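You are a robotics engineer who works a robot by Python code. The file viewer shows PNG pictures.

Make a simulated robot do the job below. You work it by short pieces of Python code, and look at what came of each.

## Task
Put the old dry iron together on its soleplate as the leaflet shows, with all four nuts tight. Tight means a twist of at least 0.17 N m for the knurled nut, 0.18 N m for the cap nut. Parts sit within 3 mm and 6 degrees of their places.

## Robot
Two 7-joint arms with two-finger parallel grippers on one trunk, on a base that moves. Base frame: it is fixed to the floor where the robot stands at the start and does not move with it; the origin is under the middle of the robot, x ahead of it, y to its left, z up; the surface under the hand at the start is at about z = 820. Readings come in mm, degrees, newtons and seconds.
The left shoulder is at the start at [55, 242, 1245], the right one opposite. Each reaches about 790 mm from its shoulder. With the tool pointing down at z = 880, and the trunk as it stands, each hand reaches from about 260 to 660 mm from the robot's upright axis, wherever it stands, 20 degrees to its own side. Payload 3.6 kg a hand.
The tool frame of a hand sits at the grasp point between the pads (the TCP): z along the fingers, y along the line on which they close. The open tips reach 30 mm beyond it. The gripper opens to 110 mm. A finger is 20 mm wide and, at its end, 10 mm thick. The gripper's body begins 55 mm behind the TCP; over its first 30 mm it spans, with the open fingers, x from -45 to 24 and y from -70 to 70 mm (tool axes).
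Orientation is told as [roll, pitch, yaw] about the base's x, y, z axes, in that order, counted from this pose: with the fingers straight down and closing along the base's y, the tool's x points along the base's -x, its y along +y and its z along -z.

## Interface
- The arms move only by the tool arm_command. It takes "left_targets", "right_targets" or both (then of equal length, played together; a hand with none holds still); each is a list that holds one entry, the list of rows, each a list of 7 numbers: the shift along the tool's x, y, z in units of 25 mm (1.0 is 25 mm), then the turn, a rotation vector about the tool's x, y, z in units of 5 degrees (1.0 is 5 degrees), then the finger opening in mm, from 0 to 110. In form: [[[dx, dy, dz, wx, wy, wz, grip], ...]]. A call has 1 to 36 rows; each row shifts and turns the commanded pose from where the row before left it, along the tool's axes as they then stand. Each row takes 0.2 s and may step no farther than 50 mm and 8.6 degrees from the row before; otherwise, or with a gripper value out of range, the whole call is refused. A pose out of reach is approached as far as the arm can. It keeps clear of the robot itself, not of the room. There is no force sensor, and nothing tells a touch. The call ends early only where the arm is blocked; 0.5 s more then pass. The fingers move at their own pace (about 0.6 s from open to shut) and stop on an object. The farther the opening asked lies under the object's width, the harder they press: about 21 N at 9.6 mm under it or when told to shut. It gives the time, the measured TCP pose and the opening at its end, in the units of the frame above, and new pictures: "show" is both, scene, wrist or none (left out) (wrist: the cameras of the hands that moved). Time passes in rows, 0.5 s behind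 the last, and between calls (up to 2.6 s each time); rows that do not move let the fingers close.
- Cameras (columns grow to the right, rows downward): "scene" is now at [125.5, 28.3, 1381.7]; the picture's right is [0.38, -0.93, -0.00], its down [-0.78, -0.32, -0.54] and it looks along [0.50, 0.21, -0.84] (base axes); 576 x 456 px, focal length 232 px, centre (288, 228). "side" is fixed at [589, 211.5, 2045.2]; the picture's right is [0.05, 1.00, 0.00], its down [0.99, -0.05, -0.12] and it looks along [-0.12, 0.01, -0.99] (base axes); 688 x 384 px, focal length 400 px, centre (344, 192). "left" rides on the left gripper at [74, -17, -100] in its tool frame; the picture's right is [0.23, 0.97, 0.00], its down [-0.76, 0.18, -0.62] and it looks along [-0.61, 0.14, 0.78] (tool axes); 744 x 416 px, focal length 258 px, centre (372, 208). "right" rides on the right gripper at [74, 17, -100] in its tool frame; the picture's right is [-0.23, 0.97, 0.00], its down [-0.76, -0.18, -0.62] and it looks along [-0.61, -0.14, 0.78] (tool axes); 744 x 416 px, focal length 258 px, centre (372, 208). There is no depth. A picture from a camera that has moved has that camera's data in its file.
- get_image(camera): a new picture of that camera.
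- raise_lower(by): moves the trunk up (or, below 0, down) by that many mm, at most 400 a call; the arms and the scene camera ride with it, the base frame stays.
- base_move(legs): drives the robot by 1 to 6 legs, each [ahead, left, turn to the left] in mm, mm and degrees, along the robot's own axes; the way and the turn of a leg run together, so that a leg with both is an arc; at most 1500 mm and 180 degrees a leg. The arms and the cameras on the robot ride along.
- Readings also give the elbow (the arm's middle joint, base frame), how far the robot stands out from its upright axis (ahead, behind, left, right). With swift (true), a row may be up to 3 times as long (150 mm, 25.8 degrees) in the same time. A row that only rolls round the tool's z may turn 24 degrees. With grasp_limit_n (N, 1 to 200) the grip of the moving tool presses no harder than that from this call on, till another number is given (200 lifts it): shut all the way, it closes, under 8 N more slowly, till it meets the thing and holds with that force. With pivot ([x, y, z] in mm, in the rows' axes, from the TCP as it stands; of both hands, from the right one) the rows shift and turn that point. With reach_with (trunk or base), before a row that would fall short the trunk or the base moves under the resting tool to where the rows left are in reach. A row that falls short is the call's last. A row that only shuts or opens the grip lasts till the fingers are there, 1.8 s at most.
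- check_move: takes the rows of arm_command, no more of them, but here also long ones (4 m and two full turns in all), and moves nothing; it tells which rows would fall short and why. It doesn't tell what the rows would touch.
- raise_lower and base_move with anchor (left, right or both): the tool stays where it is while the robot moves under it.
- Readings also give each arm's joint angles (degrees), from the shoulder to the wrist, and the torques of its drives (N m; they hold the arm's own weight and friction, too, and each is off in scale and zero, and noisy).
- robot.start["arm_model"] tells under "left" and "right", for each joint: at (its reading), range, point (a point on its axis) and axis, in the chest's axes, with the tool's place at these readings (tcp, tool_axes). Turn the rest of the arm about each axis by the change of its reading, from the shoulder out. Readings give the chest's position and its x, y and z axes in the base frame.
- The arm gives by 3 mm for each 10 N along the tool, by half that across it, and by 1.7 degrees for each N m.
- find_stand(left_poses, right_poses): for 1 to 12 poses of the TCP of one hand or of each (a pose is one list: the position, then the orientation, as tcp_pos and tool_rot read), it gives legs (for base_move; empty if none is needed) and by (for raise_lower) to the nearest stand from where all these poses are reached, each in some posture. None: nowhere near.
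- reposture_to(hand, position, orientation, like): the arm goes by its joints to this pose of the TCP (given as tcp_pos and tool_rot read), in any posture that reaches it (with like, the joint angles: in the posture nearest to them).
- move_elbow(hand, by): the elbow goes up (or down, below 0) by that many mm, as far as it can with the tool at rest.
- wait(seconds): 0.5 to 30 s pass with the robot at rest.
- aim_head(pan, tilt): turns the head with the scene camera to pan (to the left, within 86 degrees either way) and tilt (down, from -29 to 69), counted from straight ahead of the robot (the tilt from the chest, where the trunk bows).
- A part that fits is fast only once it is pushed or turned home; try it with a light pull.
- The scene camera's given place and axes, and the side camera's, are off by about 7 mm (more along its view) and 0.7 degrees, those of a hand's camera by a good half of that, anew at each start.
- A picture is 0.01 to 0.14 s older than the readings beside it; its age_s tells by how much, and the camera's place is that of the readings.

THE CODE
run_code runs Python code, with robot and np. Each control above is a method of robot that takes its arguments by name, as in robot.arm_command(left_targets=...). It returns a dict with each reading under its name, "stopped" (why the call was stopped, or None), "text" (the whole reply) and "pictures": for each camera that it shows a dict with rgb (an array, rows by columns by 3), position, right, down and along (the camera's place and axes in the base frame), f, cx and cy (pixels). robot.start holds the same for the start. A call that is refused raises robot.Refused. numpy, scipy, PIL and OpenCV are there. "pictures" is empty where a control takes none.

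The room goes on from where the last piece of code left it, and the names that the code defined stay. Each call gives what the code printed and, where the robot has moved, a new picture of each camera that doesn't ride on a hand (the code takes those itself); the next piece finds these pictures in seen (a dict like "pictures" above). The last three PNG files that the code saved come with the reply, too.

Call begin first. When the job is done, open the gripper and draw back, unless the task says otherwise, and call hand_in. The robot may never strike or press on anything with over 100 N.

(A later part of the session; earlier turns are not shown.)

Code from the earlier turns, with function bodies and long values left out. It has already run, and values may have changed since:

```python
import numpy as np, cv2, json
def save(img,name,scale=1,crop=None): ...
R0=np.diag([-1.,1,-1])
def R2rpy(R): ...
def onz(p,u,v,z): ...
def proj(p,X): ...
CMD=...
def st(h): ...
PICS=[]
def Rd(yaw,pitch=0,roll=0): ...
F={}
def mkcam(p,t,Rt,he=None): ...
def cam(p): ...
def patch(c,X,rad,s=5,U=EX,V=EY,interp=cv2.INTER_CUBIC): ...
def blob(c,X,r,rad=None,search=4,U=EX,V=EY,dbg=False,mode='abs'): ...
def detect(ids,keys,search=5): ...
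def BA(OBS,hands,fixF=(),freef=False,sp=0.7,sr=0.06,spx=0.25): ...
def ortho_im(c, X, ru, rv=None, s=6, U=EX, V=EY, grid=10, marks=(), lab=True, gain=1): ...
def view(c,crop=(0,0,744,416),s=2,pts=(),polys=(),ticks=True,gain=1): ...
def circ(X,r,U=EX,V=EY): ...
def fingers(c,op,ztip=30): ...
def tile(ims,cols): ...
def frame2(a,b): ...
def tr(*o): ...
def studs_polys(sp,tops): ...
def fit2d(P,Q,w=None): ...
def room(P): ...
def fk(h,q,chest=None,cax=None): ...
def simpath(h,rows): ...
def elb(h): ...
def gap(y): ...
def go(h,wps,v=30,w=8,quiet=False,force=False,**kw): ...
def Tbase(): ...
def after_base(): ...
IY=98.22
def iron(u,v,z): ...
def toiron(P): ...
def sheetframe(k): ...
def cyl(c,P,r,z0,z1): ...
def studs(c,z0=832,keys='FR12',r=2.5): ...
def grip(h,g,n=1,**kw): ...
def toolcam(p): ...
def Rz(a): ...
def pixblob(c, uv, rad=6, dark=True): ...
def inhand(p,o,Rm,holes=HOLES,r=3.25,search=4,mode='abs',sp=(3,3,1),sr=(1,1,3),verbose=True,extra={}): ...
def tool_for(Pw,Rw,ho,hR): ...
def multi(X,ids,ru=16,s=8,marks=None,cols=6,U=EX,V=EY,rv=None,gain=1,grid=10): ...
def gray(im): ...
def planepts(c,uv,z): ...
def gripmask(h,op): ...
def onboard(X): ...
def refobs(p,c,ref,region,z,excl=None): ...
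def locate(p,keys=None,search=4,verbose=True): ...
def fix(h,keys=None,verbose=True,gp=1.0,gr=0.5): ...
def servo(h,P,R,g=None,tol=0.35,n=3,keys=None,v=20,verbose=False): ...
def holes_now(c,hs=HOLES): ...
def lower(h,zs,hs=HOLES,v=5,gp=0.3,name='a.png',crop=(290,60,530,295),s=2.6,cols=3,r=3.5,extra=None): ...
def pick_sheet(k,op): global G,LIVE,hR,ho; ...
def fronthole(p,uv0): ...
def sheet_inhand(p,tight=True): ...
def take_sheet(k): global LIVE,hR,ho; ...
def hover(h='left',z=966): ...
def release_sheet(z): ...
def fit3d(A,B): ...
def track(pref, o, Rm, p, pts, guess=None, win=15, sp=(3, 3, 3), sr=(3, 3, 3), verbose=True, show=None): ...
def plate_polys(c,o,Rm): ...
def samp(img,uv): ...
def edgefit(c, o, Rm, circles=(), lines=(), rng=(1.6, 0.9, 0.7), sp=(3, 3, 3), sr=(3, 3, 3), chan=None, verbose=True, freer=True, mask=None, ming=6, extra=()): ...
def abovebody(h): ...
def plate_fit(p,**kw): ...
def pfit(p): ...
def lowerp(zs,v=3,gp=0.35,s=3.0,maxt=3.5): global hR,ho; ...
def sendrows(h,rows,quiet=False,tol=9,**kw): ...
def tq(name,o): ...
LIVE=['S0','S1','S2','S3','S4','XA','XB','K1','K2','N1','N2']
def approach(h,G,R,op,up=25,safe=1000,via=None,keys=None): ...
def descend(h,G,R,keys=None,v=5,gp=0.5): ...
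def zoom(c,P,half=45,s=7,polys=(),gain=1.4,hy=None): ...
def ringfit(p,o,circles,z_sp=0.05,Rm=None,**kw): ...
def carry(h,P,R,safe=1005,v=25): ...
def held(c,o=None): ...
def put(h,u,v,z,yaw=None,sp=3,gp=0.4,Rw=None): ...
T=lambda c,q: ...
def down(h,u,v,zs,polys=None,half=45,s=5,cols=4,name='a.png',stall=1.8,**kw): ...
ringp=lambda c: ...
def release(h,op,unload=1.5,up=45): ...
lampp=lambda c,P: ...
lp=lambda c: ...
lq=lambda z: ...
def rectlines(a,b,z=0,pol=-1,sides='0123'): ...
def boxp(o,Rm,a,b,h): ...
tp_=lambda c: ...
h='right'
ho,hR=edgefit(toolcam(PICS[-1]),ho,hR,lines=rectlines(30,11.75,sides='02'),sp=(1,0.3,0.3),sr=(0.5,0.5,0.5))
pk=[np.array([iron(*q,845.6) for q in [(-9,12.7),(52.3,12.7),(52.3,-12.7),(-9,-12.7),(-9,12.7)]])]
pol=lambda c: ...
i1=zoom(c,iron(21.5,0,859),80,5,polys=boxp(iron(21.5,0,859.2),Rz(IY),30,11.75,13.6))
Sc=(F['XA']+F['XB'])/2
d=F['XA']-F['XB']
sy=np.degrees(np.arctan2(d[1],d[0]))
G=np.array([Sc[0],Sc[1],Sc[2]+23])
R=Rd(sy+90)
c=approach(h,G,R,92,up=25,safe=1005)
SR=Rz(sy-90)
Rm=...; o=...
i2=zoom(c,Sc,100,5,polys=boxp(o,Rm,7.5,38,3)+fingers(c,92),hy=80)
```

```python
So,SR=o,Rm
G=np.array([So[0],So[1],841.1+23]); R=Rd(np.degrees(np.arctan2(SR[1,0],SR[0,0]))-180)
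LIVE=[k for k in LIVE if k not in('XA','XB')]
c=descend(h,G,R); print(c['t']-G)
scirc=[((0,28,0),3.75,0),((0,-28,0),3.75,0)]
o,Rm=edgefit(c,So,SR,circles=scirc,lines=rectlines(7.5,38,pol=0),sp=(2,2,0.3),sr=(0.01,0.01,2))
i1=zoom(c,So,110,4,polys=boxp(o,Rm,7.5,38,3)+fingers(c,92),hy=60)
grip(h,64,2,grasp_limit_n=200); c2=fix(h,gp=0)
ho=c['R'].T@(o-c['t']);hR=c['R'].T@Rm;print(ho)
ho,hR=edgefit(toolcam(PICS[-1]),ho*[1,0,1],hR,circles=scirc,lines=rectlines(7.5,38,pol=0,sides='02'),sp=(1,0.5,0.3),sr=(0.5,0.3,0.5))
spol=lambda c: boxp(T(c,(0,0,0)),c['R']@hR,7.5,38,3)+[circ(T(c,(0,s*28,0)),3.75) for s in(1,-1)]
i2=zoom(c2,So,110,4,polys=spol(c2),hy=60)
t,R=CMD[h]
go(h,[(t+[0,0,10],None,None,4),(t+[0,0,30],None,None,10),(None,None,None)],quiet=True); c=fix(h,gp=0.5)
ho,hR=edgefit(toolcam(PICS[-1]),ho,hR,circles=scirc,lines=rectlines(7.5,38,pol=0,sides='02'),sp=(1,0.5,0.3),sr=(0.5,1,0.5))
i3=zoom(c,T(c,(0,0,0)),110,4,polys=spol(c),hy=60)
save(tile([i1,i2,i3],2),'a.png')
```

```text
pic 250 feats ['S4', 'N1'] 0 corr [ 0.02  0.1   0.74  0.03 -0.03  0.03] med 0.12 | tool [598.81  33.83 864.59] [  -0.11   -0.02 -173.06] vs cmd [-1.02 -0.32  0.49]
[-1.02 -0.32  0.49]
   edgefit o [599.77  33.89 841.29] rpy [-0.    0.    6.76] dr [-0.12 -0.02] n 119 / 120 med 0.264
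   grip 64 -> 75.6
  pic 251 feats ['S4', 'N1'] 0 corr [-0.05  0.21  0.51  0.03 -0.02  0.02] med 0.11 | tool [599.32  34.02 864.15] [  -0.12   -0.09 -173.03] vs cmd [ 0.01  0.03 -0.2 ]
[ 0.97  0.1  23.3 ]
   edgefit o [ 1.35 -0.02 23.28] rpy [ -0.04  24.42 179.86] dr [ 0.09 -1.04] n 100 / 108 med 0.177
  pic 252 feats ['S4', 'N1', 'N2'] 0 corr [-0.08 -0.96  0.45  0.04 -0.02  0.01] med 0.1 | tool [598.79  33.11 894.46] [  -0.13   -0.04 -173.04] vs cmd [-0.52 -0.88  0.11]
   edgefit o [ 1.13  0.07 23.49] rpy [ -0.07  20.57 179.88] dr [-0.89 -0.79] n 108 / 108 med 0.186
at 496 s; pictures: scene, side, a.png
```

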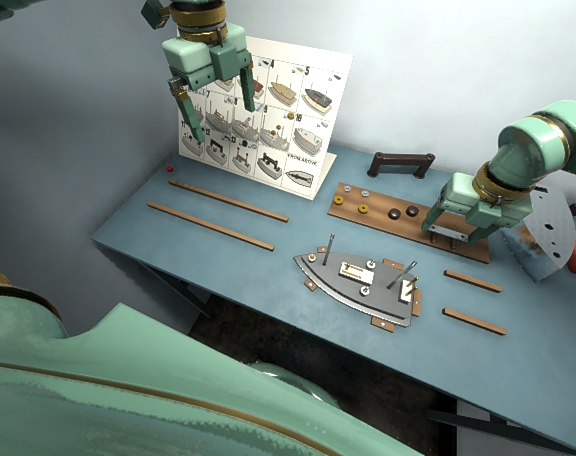

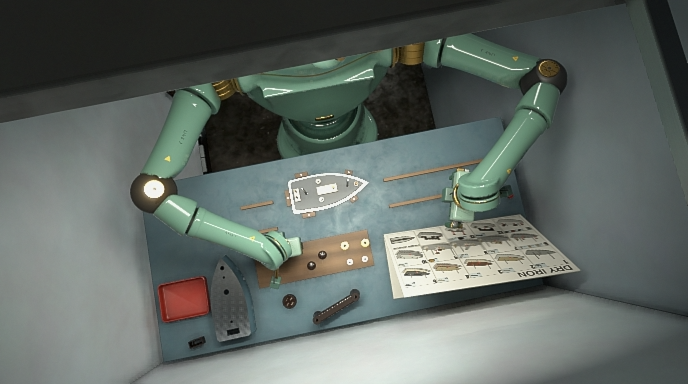

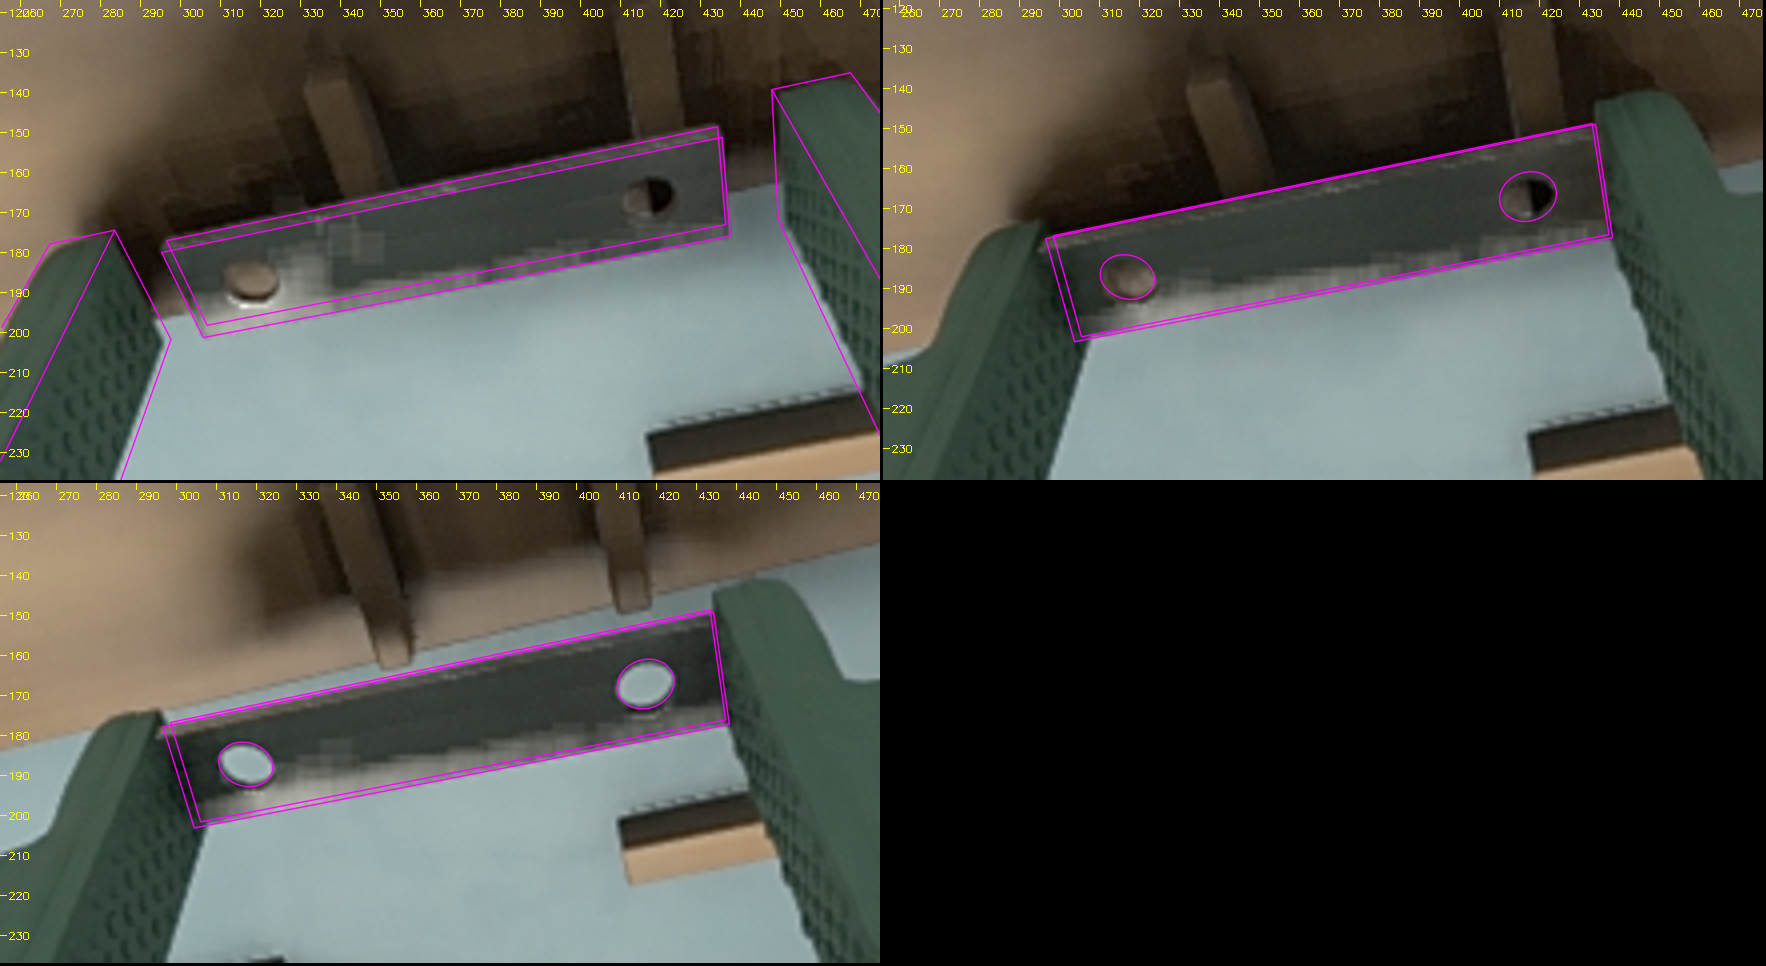

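```python
hR=cam(250)['R'].T@Rm; ho=np.array([0.6,0,23.1])
L=[((7.5,-36,-3),(7.5,36,-3),(1,0,0),1),((-7.5,-36,0),(-7.5,36,0),(-1,0,0),1)]
cc=[((0,s*28,-3),3.6,-1,140,220) for s in(1,-1)]+[((0,s*28,0),3.6,-1,-40,40) for s in(1,-1)]
ho,hR=edgefit(toolcam(PICS[252]),ho,hR,circles=cc,lines=L,sp=(1,0.5,0.2),sr=(0.2,0.01,0.5),rng=(1.0,0.7))
for s in (1,-1): print(blob(toolcam(PICS[252]),ho+hR@np.array([0,s*28,-1.5]),2.9,search=2,dbg=True))
i1=zoom(cam(252),T(cam(252),(0,0,0)),85,6,polys=spol(cam(252)),hy=45)
P1,R1=tool_for(iron(0,0,960),Rz(IY+180),ho,hR)
c=carry(h,P1,R1,safe=1008); print(held(c))
i2=zoom(c,iron(0,0,870),85,6,polys=spol(c)+studs(c,858),hy=80)
save(tile([i1,i2],1),'a.png')
```

```text
edgefit o [ 1.04  0.02 22.24] rpy [ -0.23  -0.02 179.75] dr [0.63 0.38 0.2  0.38] n 136 / 136 med 0.129
[  0.99 -27.83  23.85] 3.274244487919323 [2.96 3.63] 0.5552582804256266 False
None
[ 0.94 27.98 23.63] 3.3205804398337513 [3.05 3.62] 0.2290364724415669 True
(array([417.22, 167.48]), array([ 0.94, 27.98, 23.63]), np.float64(3.3205804398337513))
  pic 253 feats ['S0', 'S4', 'N1'] 0 corr [ 0.39  0.28 -0.12  0.01 -0.02  0.02] med 0.15 | tool [433.4  141.36 981.46] [-0.33  0.35 98.33] vs cmd [ 0.78  2.   -0.78]
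[  1.73  -1.09 959.23]
at 501 s; pictures: scene, side, a.png
```

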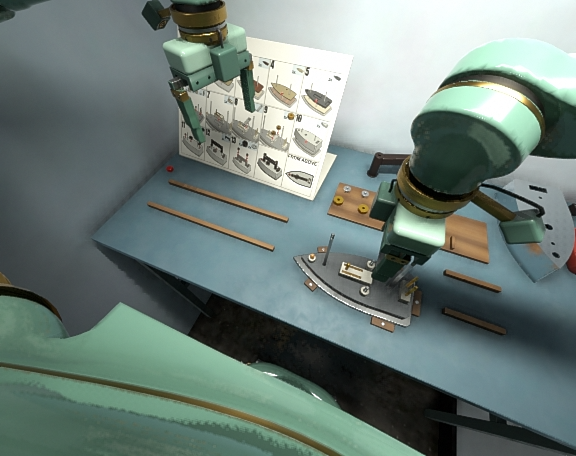

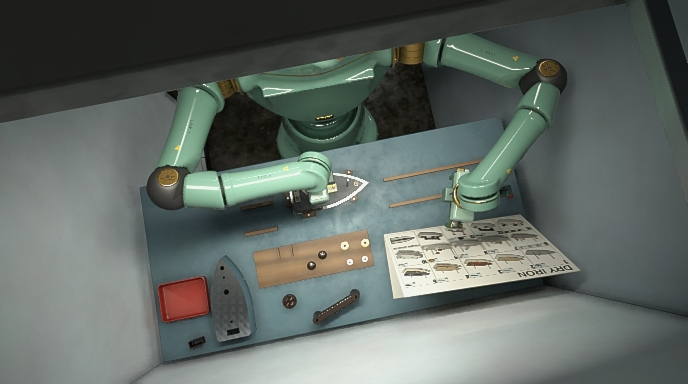

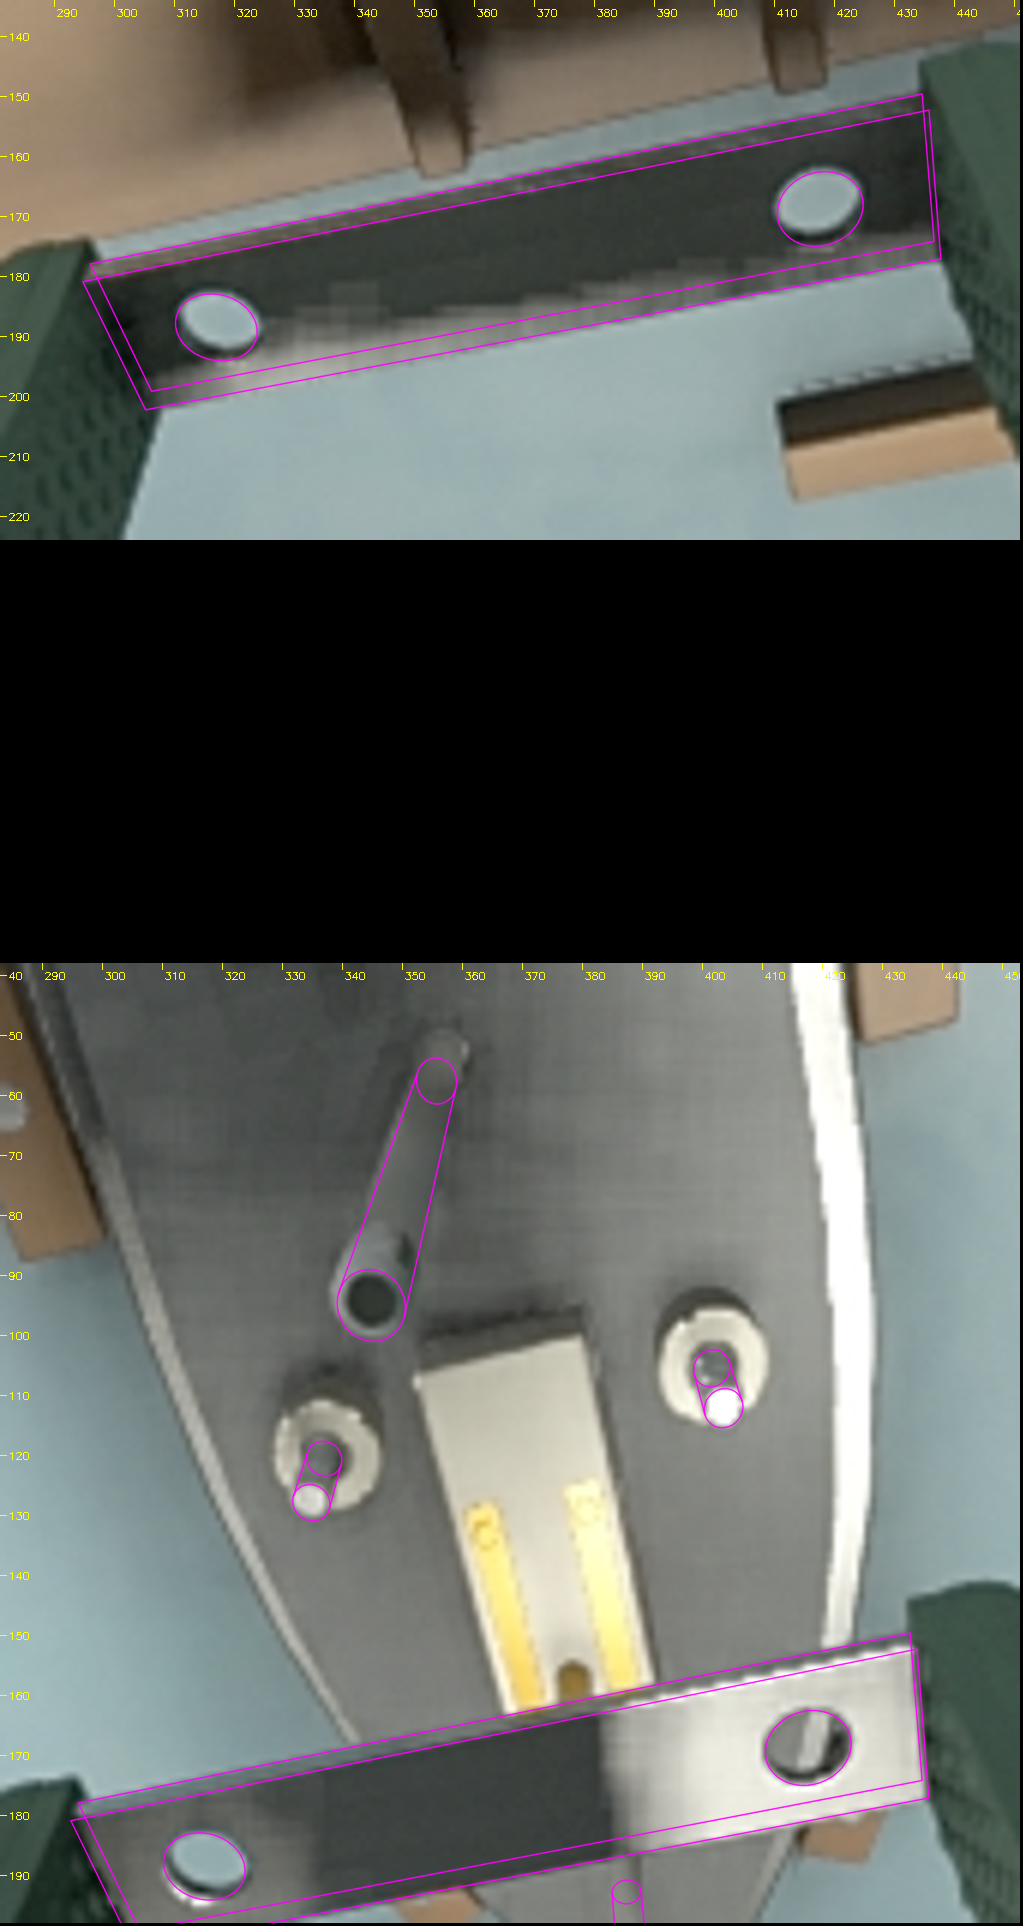

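```python
ho=np.array([0.7,-0.03,22.8])
pol=lambda c: spol(c)+[(p,(0,255,0)) for p in studs(c,870,'12')]
for z in (930,900): put(h,0,0,z,yaw=IY+180,sp=10,gp=0.6)
c=down(h,0,0,[888,882,879.5],pol,half=85,s=3.8,cols=3,gp=0.35,yaw=IY+180)
print(R2rpy(c['R']))
```

```text
put 930 254 part at [ -0.7   -0.36 930.35] e [ 0.51 -0.69  0.35] open 75.6 tau [13.06  7.15 -1.58]
  put 900 255 part at [ -0.99   0.83 899.82] e [-0.63 -1.16 -0.18] open 75.6 tau [14.01  7.39 -0.83]
  put 888 256 part at [ -0.02  -0.25 886.65] e [ 0.31 -0.07 -1.35] open 75.6 tau [13.64  7.11 -0.81]
  put 882 257 part at [  0.43  -0.32 881.18] e [ 0.31  0.41 -0.82] open 75.6 tau [13.12  6.91 -0.8 ]
  put 879.5 258 part at [  0.32  -0.68 878.97] e [ 0.57  0.55 -0.54] open 75.6 tau [13.24  6.97 -0.58]
[-0.33  0.35 98.36]
at 505 s; pictures: scene, side, a.png
```

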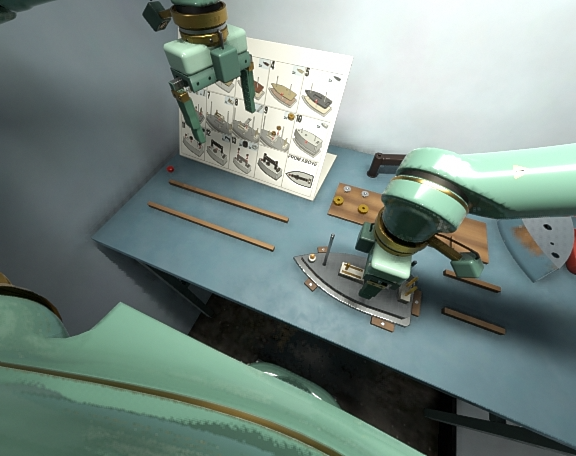

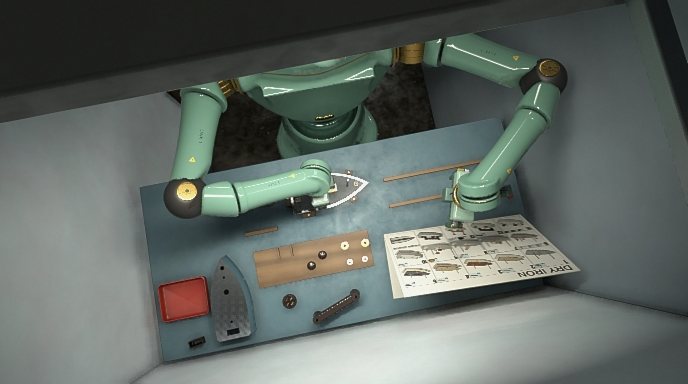

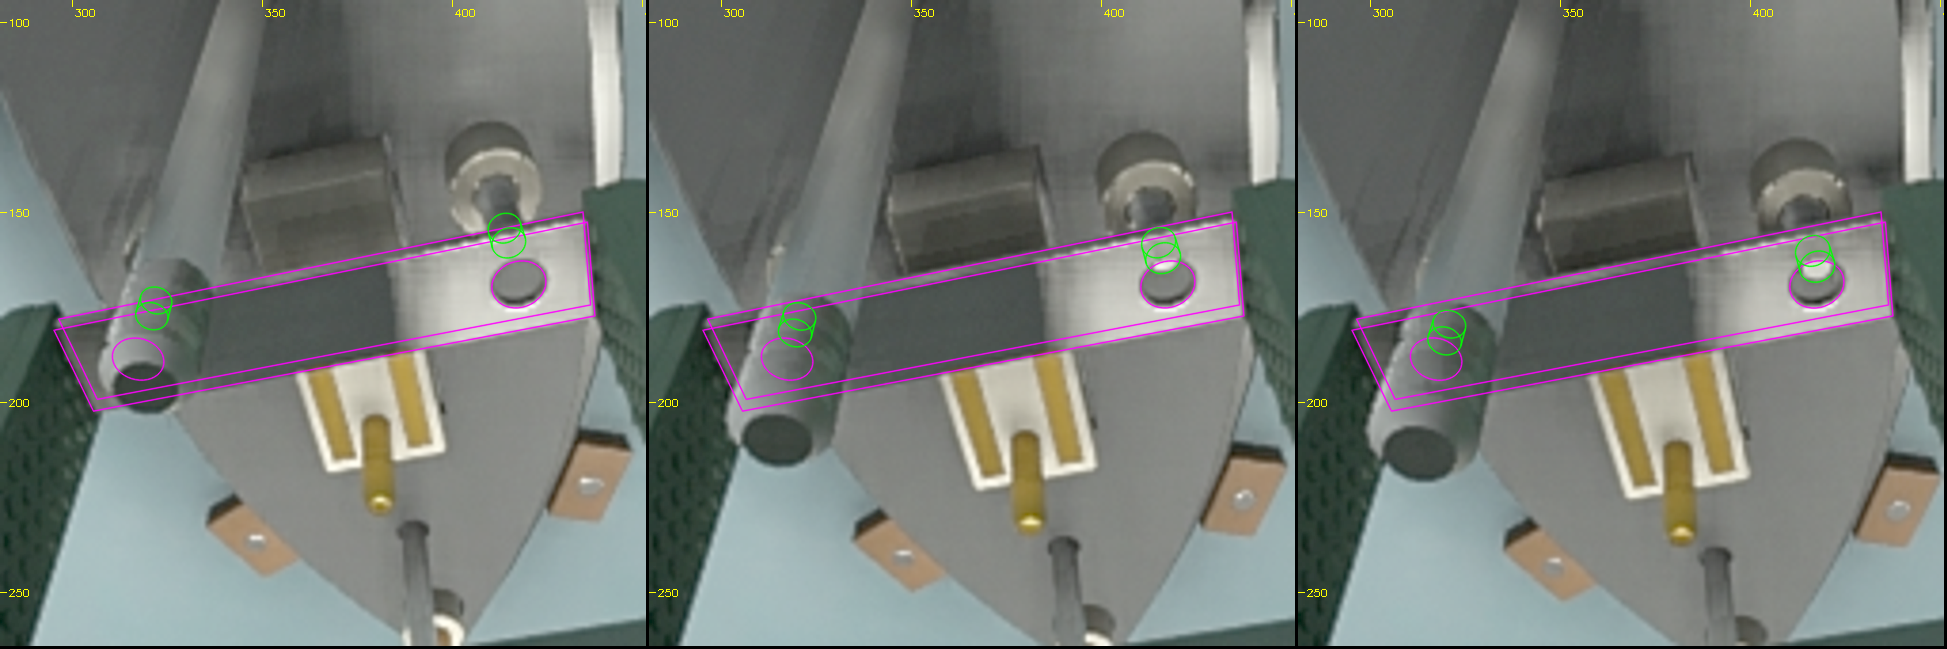

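```python
c=down(h,0,0,[877.5,875,871,866,863.5,861.8,860.5],pol,half=85,s=3.8,cols=3,gp=0.3,yaw=IY+180,stall=1.3)
```

```text
put 877.5 259 part at [ -0.23  -0.21 877.37] e [ 0.19 -0.05 -0.13] open 75.6 tau [13.46  7.   -0.7 ]
  put 875 260 part at [ -0.72   0.2  874.65] e [-0.04 -0.81 -0.34] open 75.6 tau [13.58  7.33 -0.39]
  put 871 261 part at [  0.05   0.41 870.26] e [-0.33 -0.03 -0.74] open 75.6 tau [13.82  7.2  -0.54]
  put 866 262 part at [ -0.23   0.4  865.85] e [-0.31 -0.32 -0.14] open 75.6 tau [13.1   6.85 -0.26]
  put 863.5 263 part at [ -0.34  -0.05 863.8 ] e [-0.   -0.31  0.3 ] open 75.6 tau [13.05  7.27 -0.74]
  put 861.8 264 part at [  0.34   0.56 862.52] e [-0.67  0.3   0.72] open 75.6 tau [12.81  6.89 -0.65]
  put 860.5 265 part at [  0.31   0.61 862.27] e [-0.65  0.24  1.77] open 75.6 tau [12.75  6.19 -0.8 ]
  STALL
at 510 s; pictures: scene, side, a.png
```

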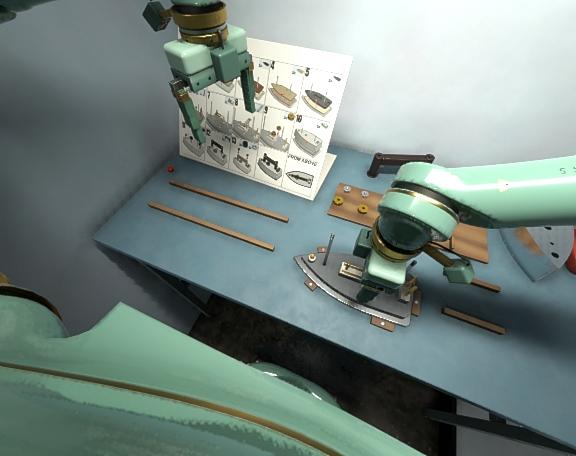

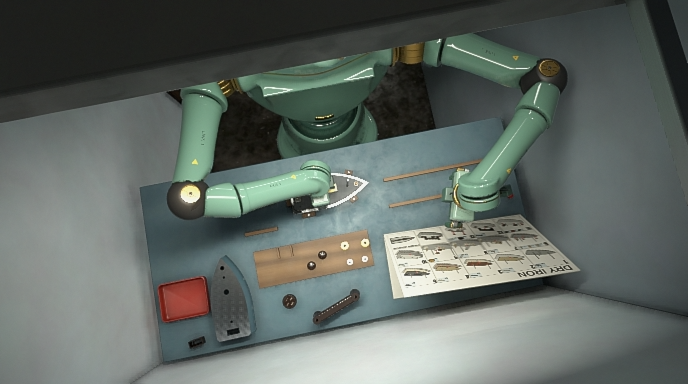

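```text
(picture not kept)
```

```python
c=release(h,88,unload=1.3,up=50)
i1=zoom(c,iron(0,0,862),85,5,polys=boxp(iron(0,0,862.3),Rz(IY),7.5,38,3)+studs(c,862,'12'),hy=70)
G=np.array([F['N1'][0],F['N1'][1],842.4+21]); R=Rd(IY)
c=approach(h,G,R,40,up=25,safe=1005)
i2=zoom(c,F['N1'],45,8,polys=cyl(c,F['N1'],12,833,842.4)+[circ(F['N1'],3)])
save(tile([i1,i2],2),'a.png'); save(c['rgb'],'b.png',2)
```

```text
grip 88 -> 87.6
  pic 268 feats ['S3', 'N1', 'N2'] 0 corr [-0.14  0.67  0.14  0.   -0.02  0.01] med 0.17 | tool [599.65 204.1  889.27] [ 0.11  0.   98.16] vs cmd [0.08 0.48 0.87]
at 517 s; pictures: scene, side, a.png, b.png
```

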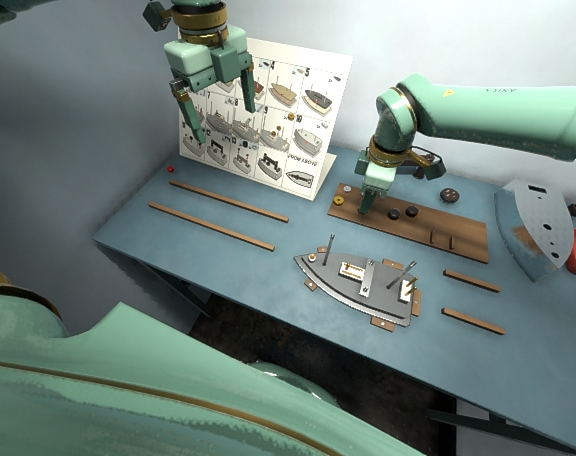

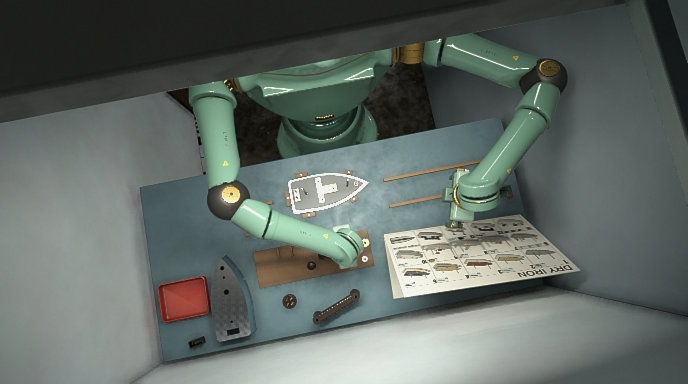

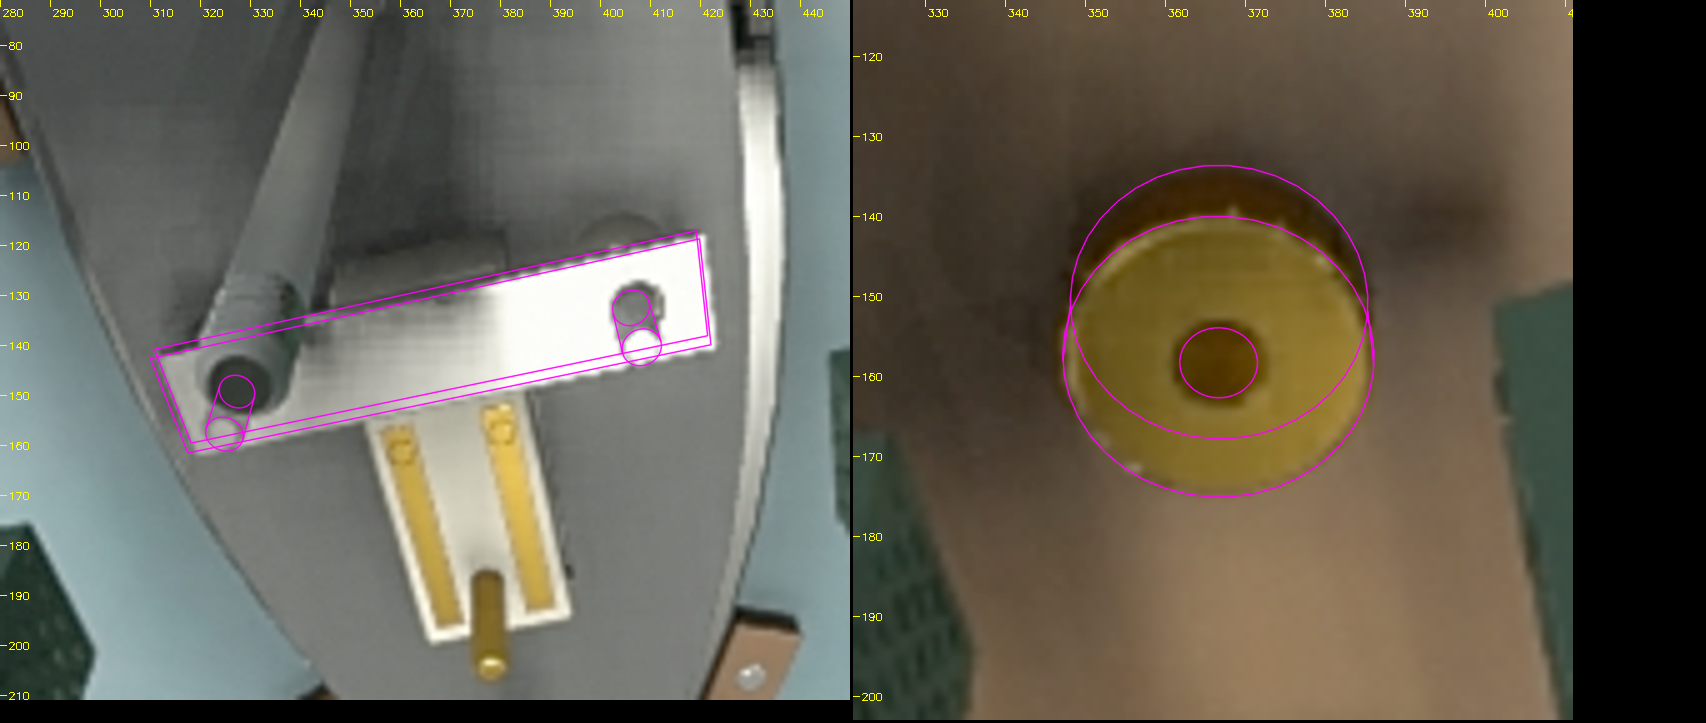

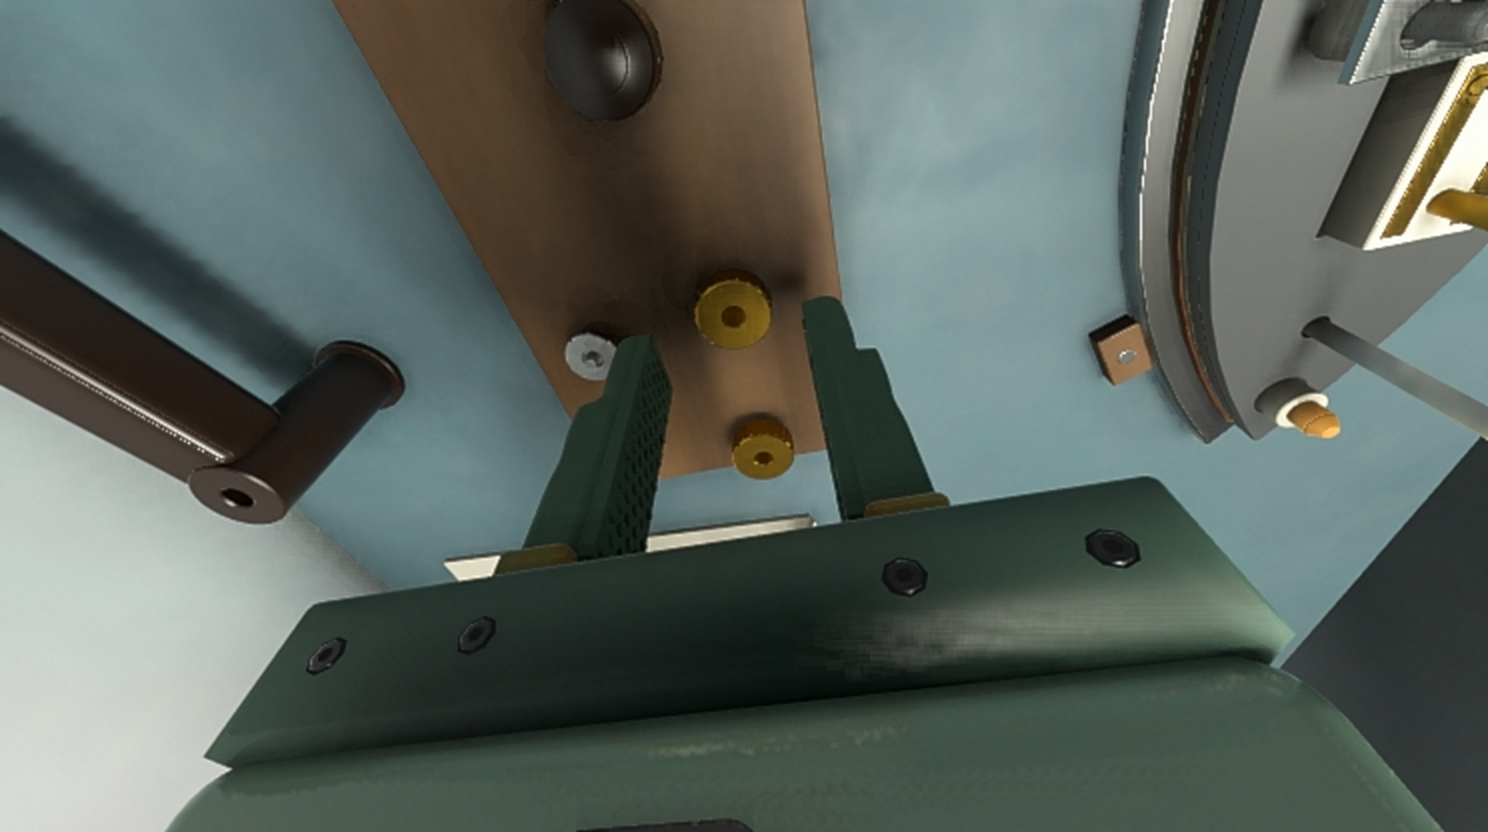

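```python
ims=[]
for i,k in ((250,'N1'),(252,'N2'),(249,'N1'),(268,'N2'),(251,'N2'),(249,'N2')):
    cc=cam(i); uv=proj(cc,F[k]); print(i,k,uv)
    ims.append(zoom(cc,F[k]-[0,0,5],36,8,polys=[circ(F[k],12),circ(F[k]-[0,0,9],12),circ(F[k]-[0,0,14],6)] if len(ims)<3 else [],gain=2))
save(tile(ims,3),'a.png')
```

```text
250 N1 [ 76.68 206.81]
252 N2 [ 39.77 193.9 ]
249 N1 [110.88 184.85]
268 N2 [381.69 229.25]
251 N2 [ -7.89 223.42]
249 N2 [ 34.29 199.71]
at 517 s; pictures: a.png
```

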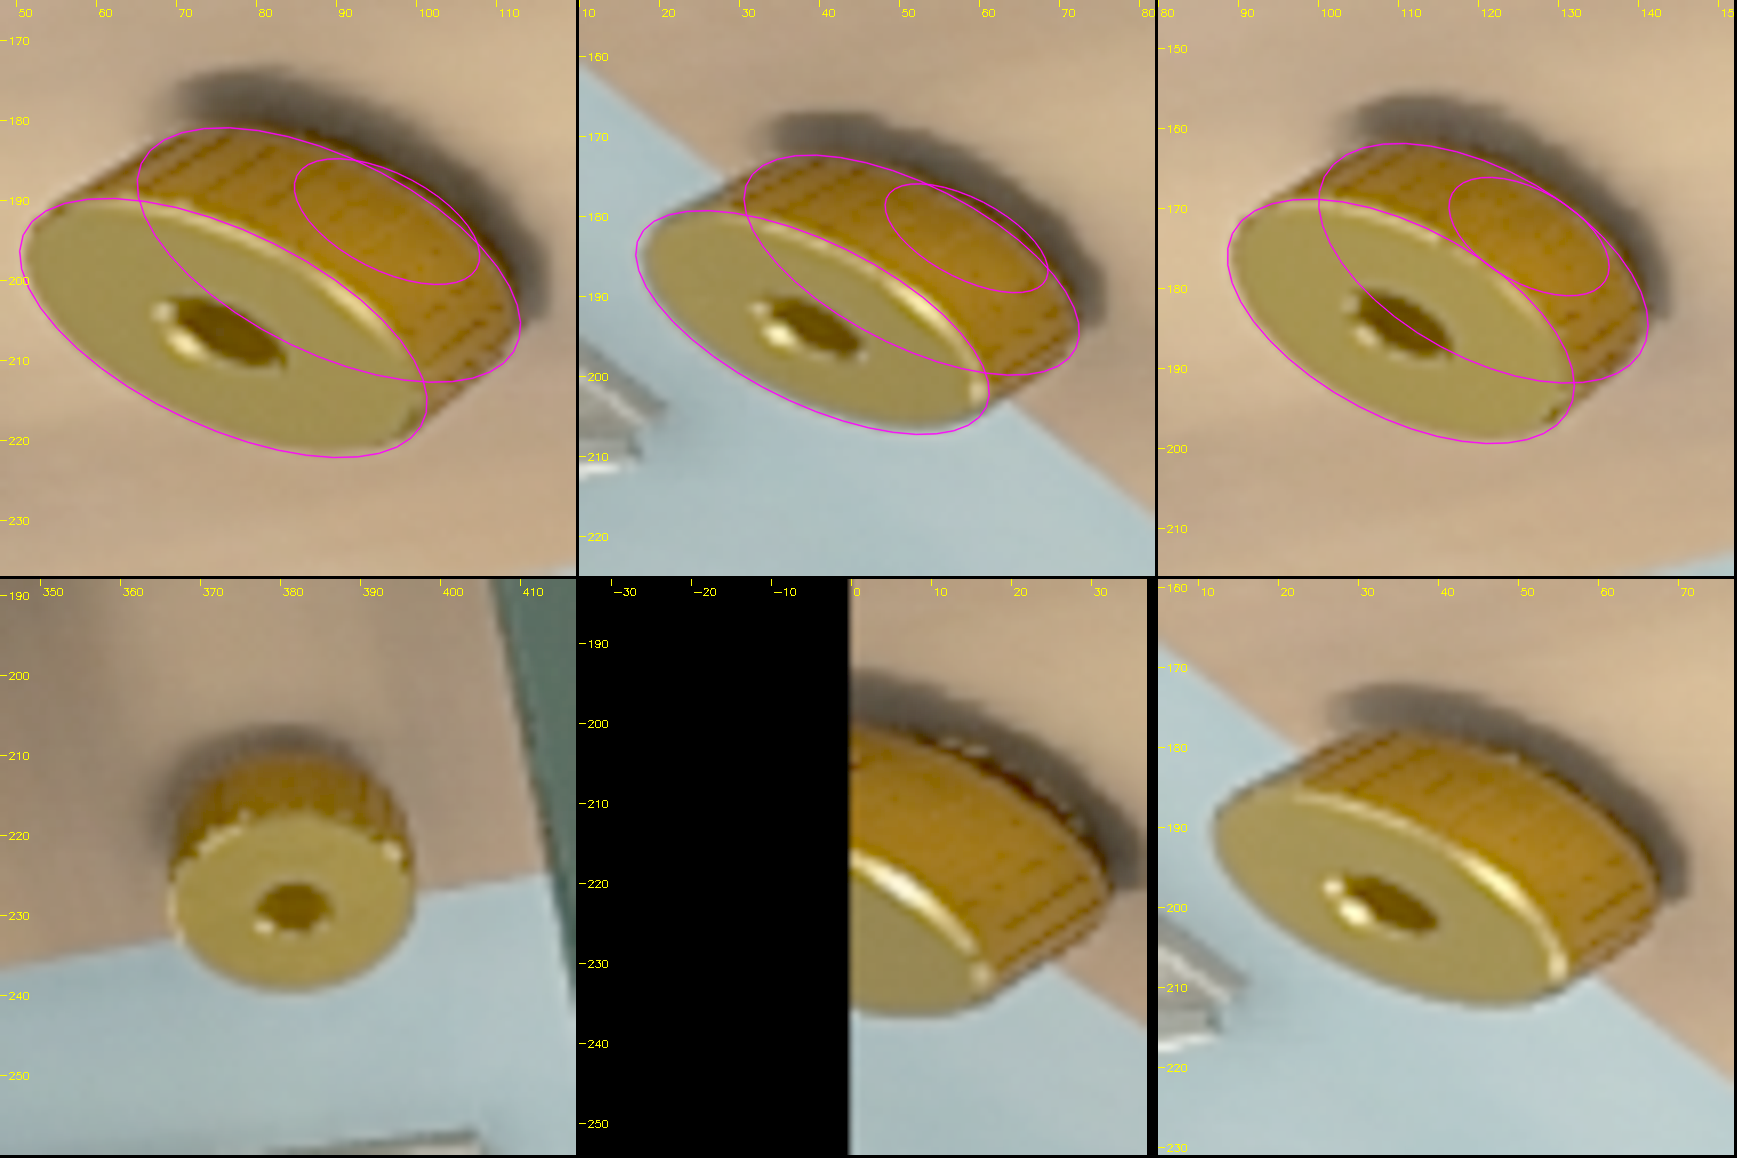

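```python
ncirc=[((0,0,0),12,0,110,250),((0,0,0),3.4,1)]
def nutfit(c,X,verbose=True,z_sp=0.05):
    Rm=c['R']@R0
    return edgefit(c,X,Rm,circles=[((0,0,0),11.8,0,-70,70),((0,0,0),3.5,1)],sp=(2,2,z_sp),sr=(0.001,0.001,0.001),verbose=verbose,chan=(0.5,0.5,-0.3),rng=(1.2,0.8,0.6))[0]
o=nutfit(c,F['N1'])
G=np.array([F['N1'][0],F['N1'][1],842.4+21]); R=Rd(IY)
go(h,[(G+[0,0,10],R,36,5),(None,None,36)],quiet=True); c=fix(h,gp=0.6,gr=0.4)
c=descend(h,G,R); print(c['t']-G); o=nutfit(c,F['N1'])
i1=zoom(c,F['N1'],50,6,polys=cyl(c,o,12,833,842.4)+fingers(c,36))
LIVE=[k for k in LIVE if k!='N1']
grip(h,12,2); c2=fix(h,gp=0)
t,R=CMD[h]
go(h,[(t+[0,0,8],None,None,4),(t+[0,0,25],None,None,10),(None,None,None)],quiet=True); c3=fix(h,gp=0.5)
ho=c2['R'].T@(o-c2['t']);hR=R0.copy();print(ho)
o2=nutfit(c3,T(c3,(0,0,0)));print(c3['R'].T@(o2-c3['t']))
npol=lambda c:[circ(T(c,(0,0,0)),12),circ(T(c,(0,0,0)),3.5),circ(T(c,(0,0,-9.5)),12)]
i2=zoom(c2,F['N1'],50,6,polys=npol(c2)); i3=zoom(c3,T(c3,(0,0,0)),50,6,polys=npol(c3))
save(tile([i1,i2,i3],3),'a.png')
```

```text
edgefit o [599.47 203.67 842.38] rpy [ 0.11  0.   98.16] dr [-0.55  0.26] n 43 / 44 med 0.096
  pic 269 feats ['S3', 'N2'] 0 corr [-0.84  0.26  0.05  0.   -0.03  0.03] med 0.14 | tool [599.6  203.2  873.61] [-0.33 -0.18 98.27] vs cmd [ 0.03 -0.42  0.21]
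  pic 270 feats ['S3', 'N2'] 0 corr [ 0.74 -0.8   0.1   0.   -0.03  0.03] med 0.1 | tool [598.8  204.56 863.63] [-0.28 -0.15 98.25] vs cmd [-0.77  0.94  0.23]
[-0.77  0.94  0.23]
   edgefit o [600.1  203.35 842.38] rpy [-0.28 -0.15 98.25] dr [-0.14 -0.14] n 40 / 44 med 0.219
   grip 12 -> 22.4
  pic 271 feats ['S3', 'N2'] 0 corr [ 0.73 -0.61  0.08  0.   -0.03  0.03] med 0.12 | tool [598.83 204.59 863.52] [-0.26 -0.08 98.25] vs cmd [-0.36  0.5   0.01]
  pic 272 feats ['N2'] 0 corr [-0.14 -0.5  -0.47 -0.    0.    0.  ] med 0.02 | tool [599.82 203.59 888.74] [-0.27 -0.18 98.17] vs cmd [ 0.64 -0.5   0.23]
[ 1.44 -0.98 21.15]
   edgefit o [599.57 202.57 867.6 ] rpy [-0.27 -0.18 98.17] dr [-0.41 -0.21] n 42 / 44 med 0.186
[ 1.04  0.49 21.14]
at 521 s; pictures: scene, side, a.png
```

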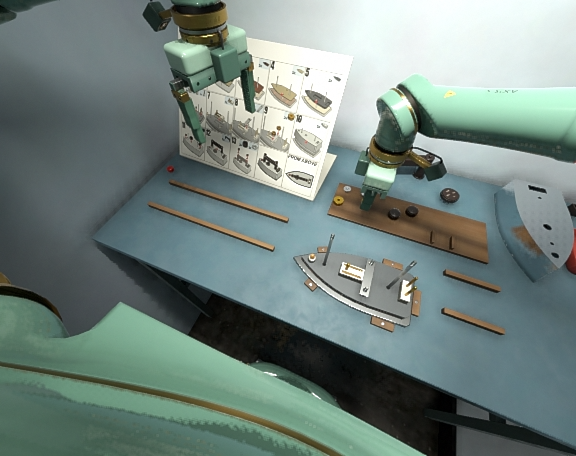

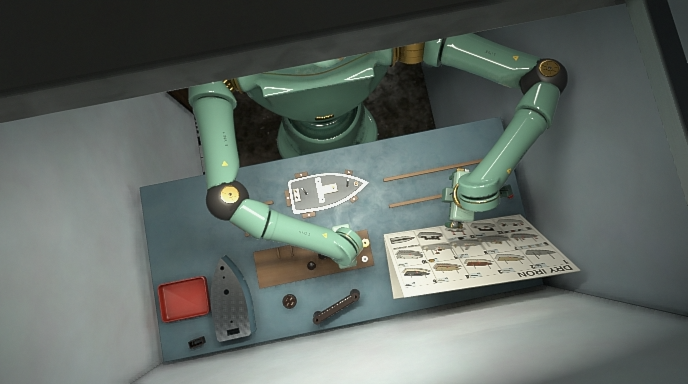

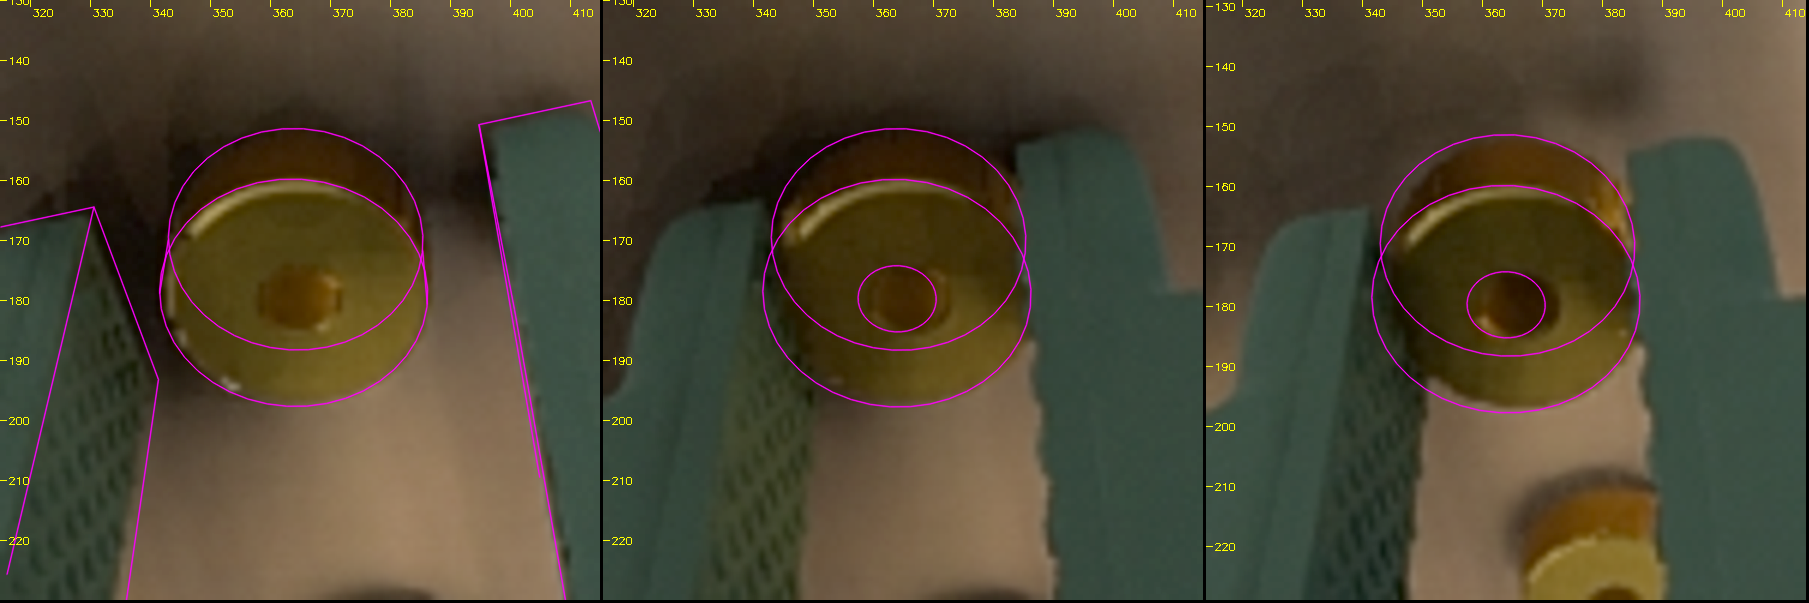

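```python
tc=toolcam(PICS[272]); print(onz(tc,366.6,180.1,21.15), blob(tc,np.array([1.1,0,21.15]),3.4,search=2,dbg=True))
ho=np.array([1.15,0.1,21.15])
def nutR(psi): return Rd(psi)
NP={1:(0,28),2:(0,-28)}
P1,R1=tool_for(iron(0,28,965),Rz(178),ho,hR)
c=carry(h,P1,R1,safe=1005); print(held(c)); st(h)
pol=lambda c: npol(c)+[(p,(0,255,0)) for p in studs(c,862.3,'12R')]
for z in (930,905): c=put(h,0,28,z,yaw=178,sp=10,gp=0.6)
save(c['rgb'],'b.png',2)
save(zoom(c,iron(0,28,885),60,7,polys=pol(c)),'a.png')
```

```text
[-4.15  3.52 21.15] 3.8148562222347135 [3.43 4.91] 0.666323028473851 False
[ 1.    0.33 21.15] None
  pic 273 feats ['S0', 'S2', 'S3'] 0 corr [ 0.42 -0.42 -0.38 -0.01  0.   -0.05] med 0.07 | tool [403.61 133.79 987.42] [  0.41  -0.17 178.14] vs cmd [-0.38 -0.69  1.27]
[ -0.77  28.57 966.27]
right t525.2 pos [403.2 134.8 987.7] rot [  0.5  -0.2 178.2] open 22.4 | err [-0.41  1.01  0.28] [-0.21  0.09  0.1 ] | q [ 128   22 -106  127  -97   85   84] 
  put 930 274 part at [  1.16  27.25 929.5 ] e [ 0.54  1.28 -0.5 ] open 22.4 tau [12.97  6.96 -1.21]
  put 905 275 part at [ -0.09  28.12 905.58] e [-0.15 -0.06  0.58] open 22.4 tau [13.43  7.1  -0.91]
at 527 s; pictures: scene, side, b.png, a.png
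```

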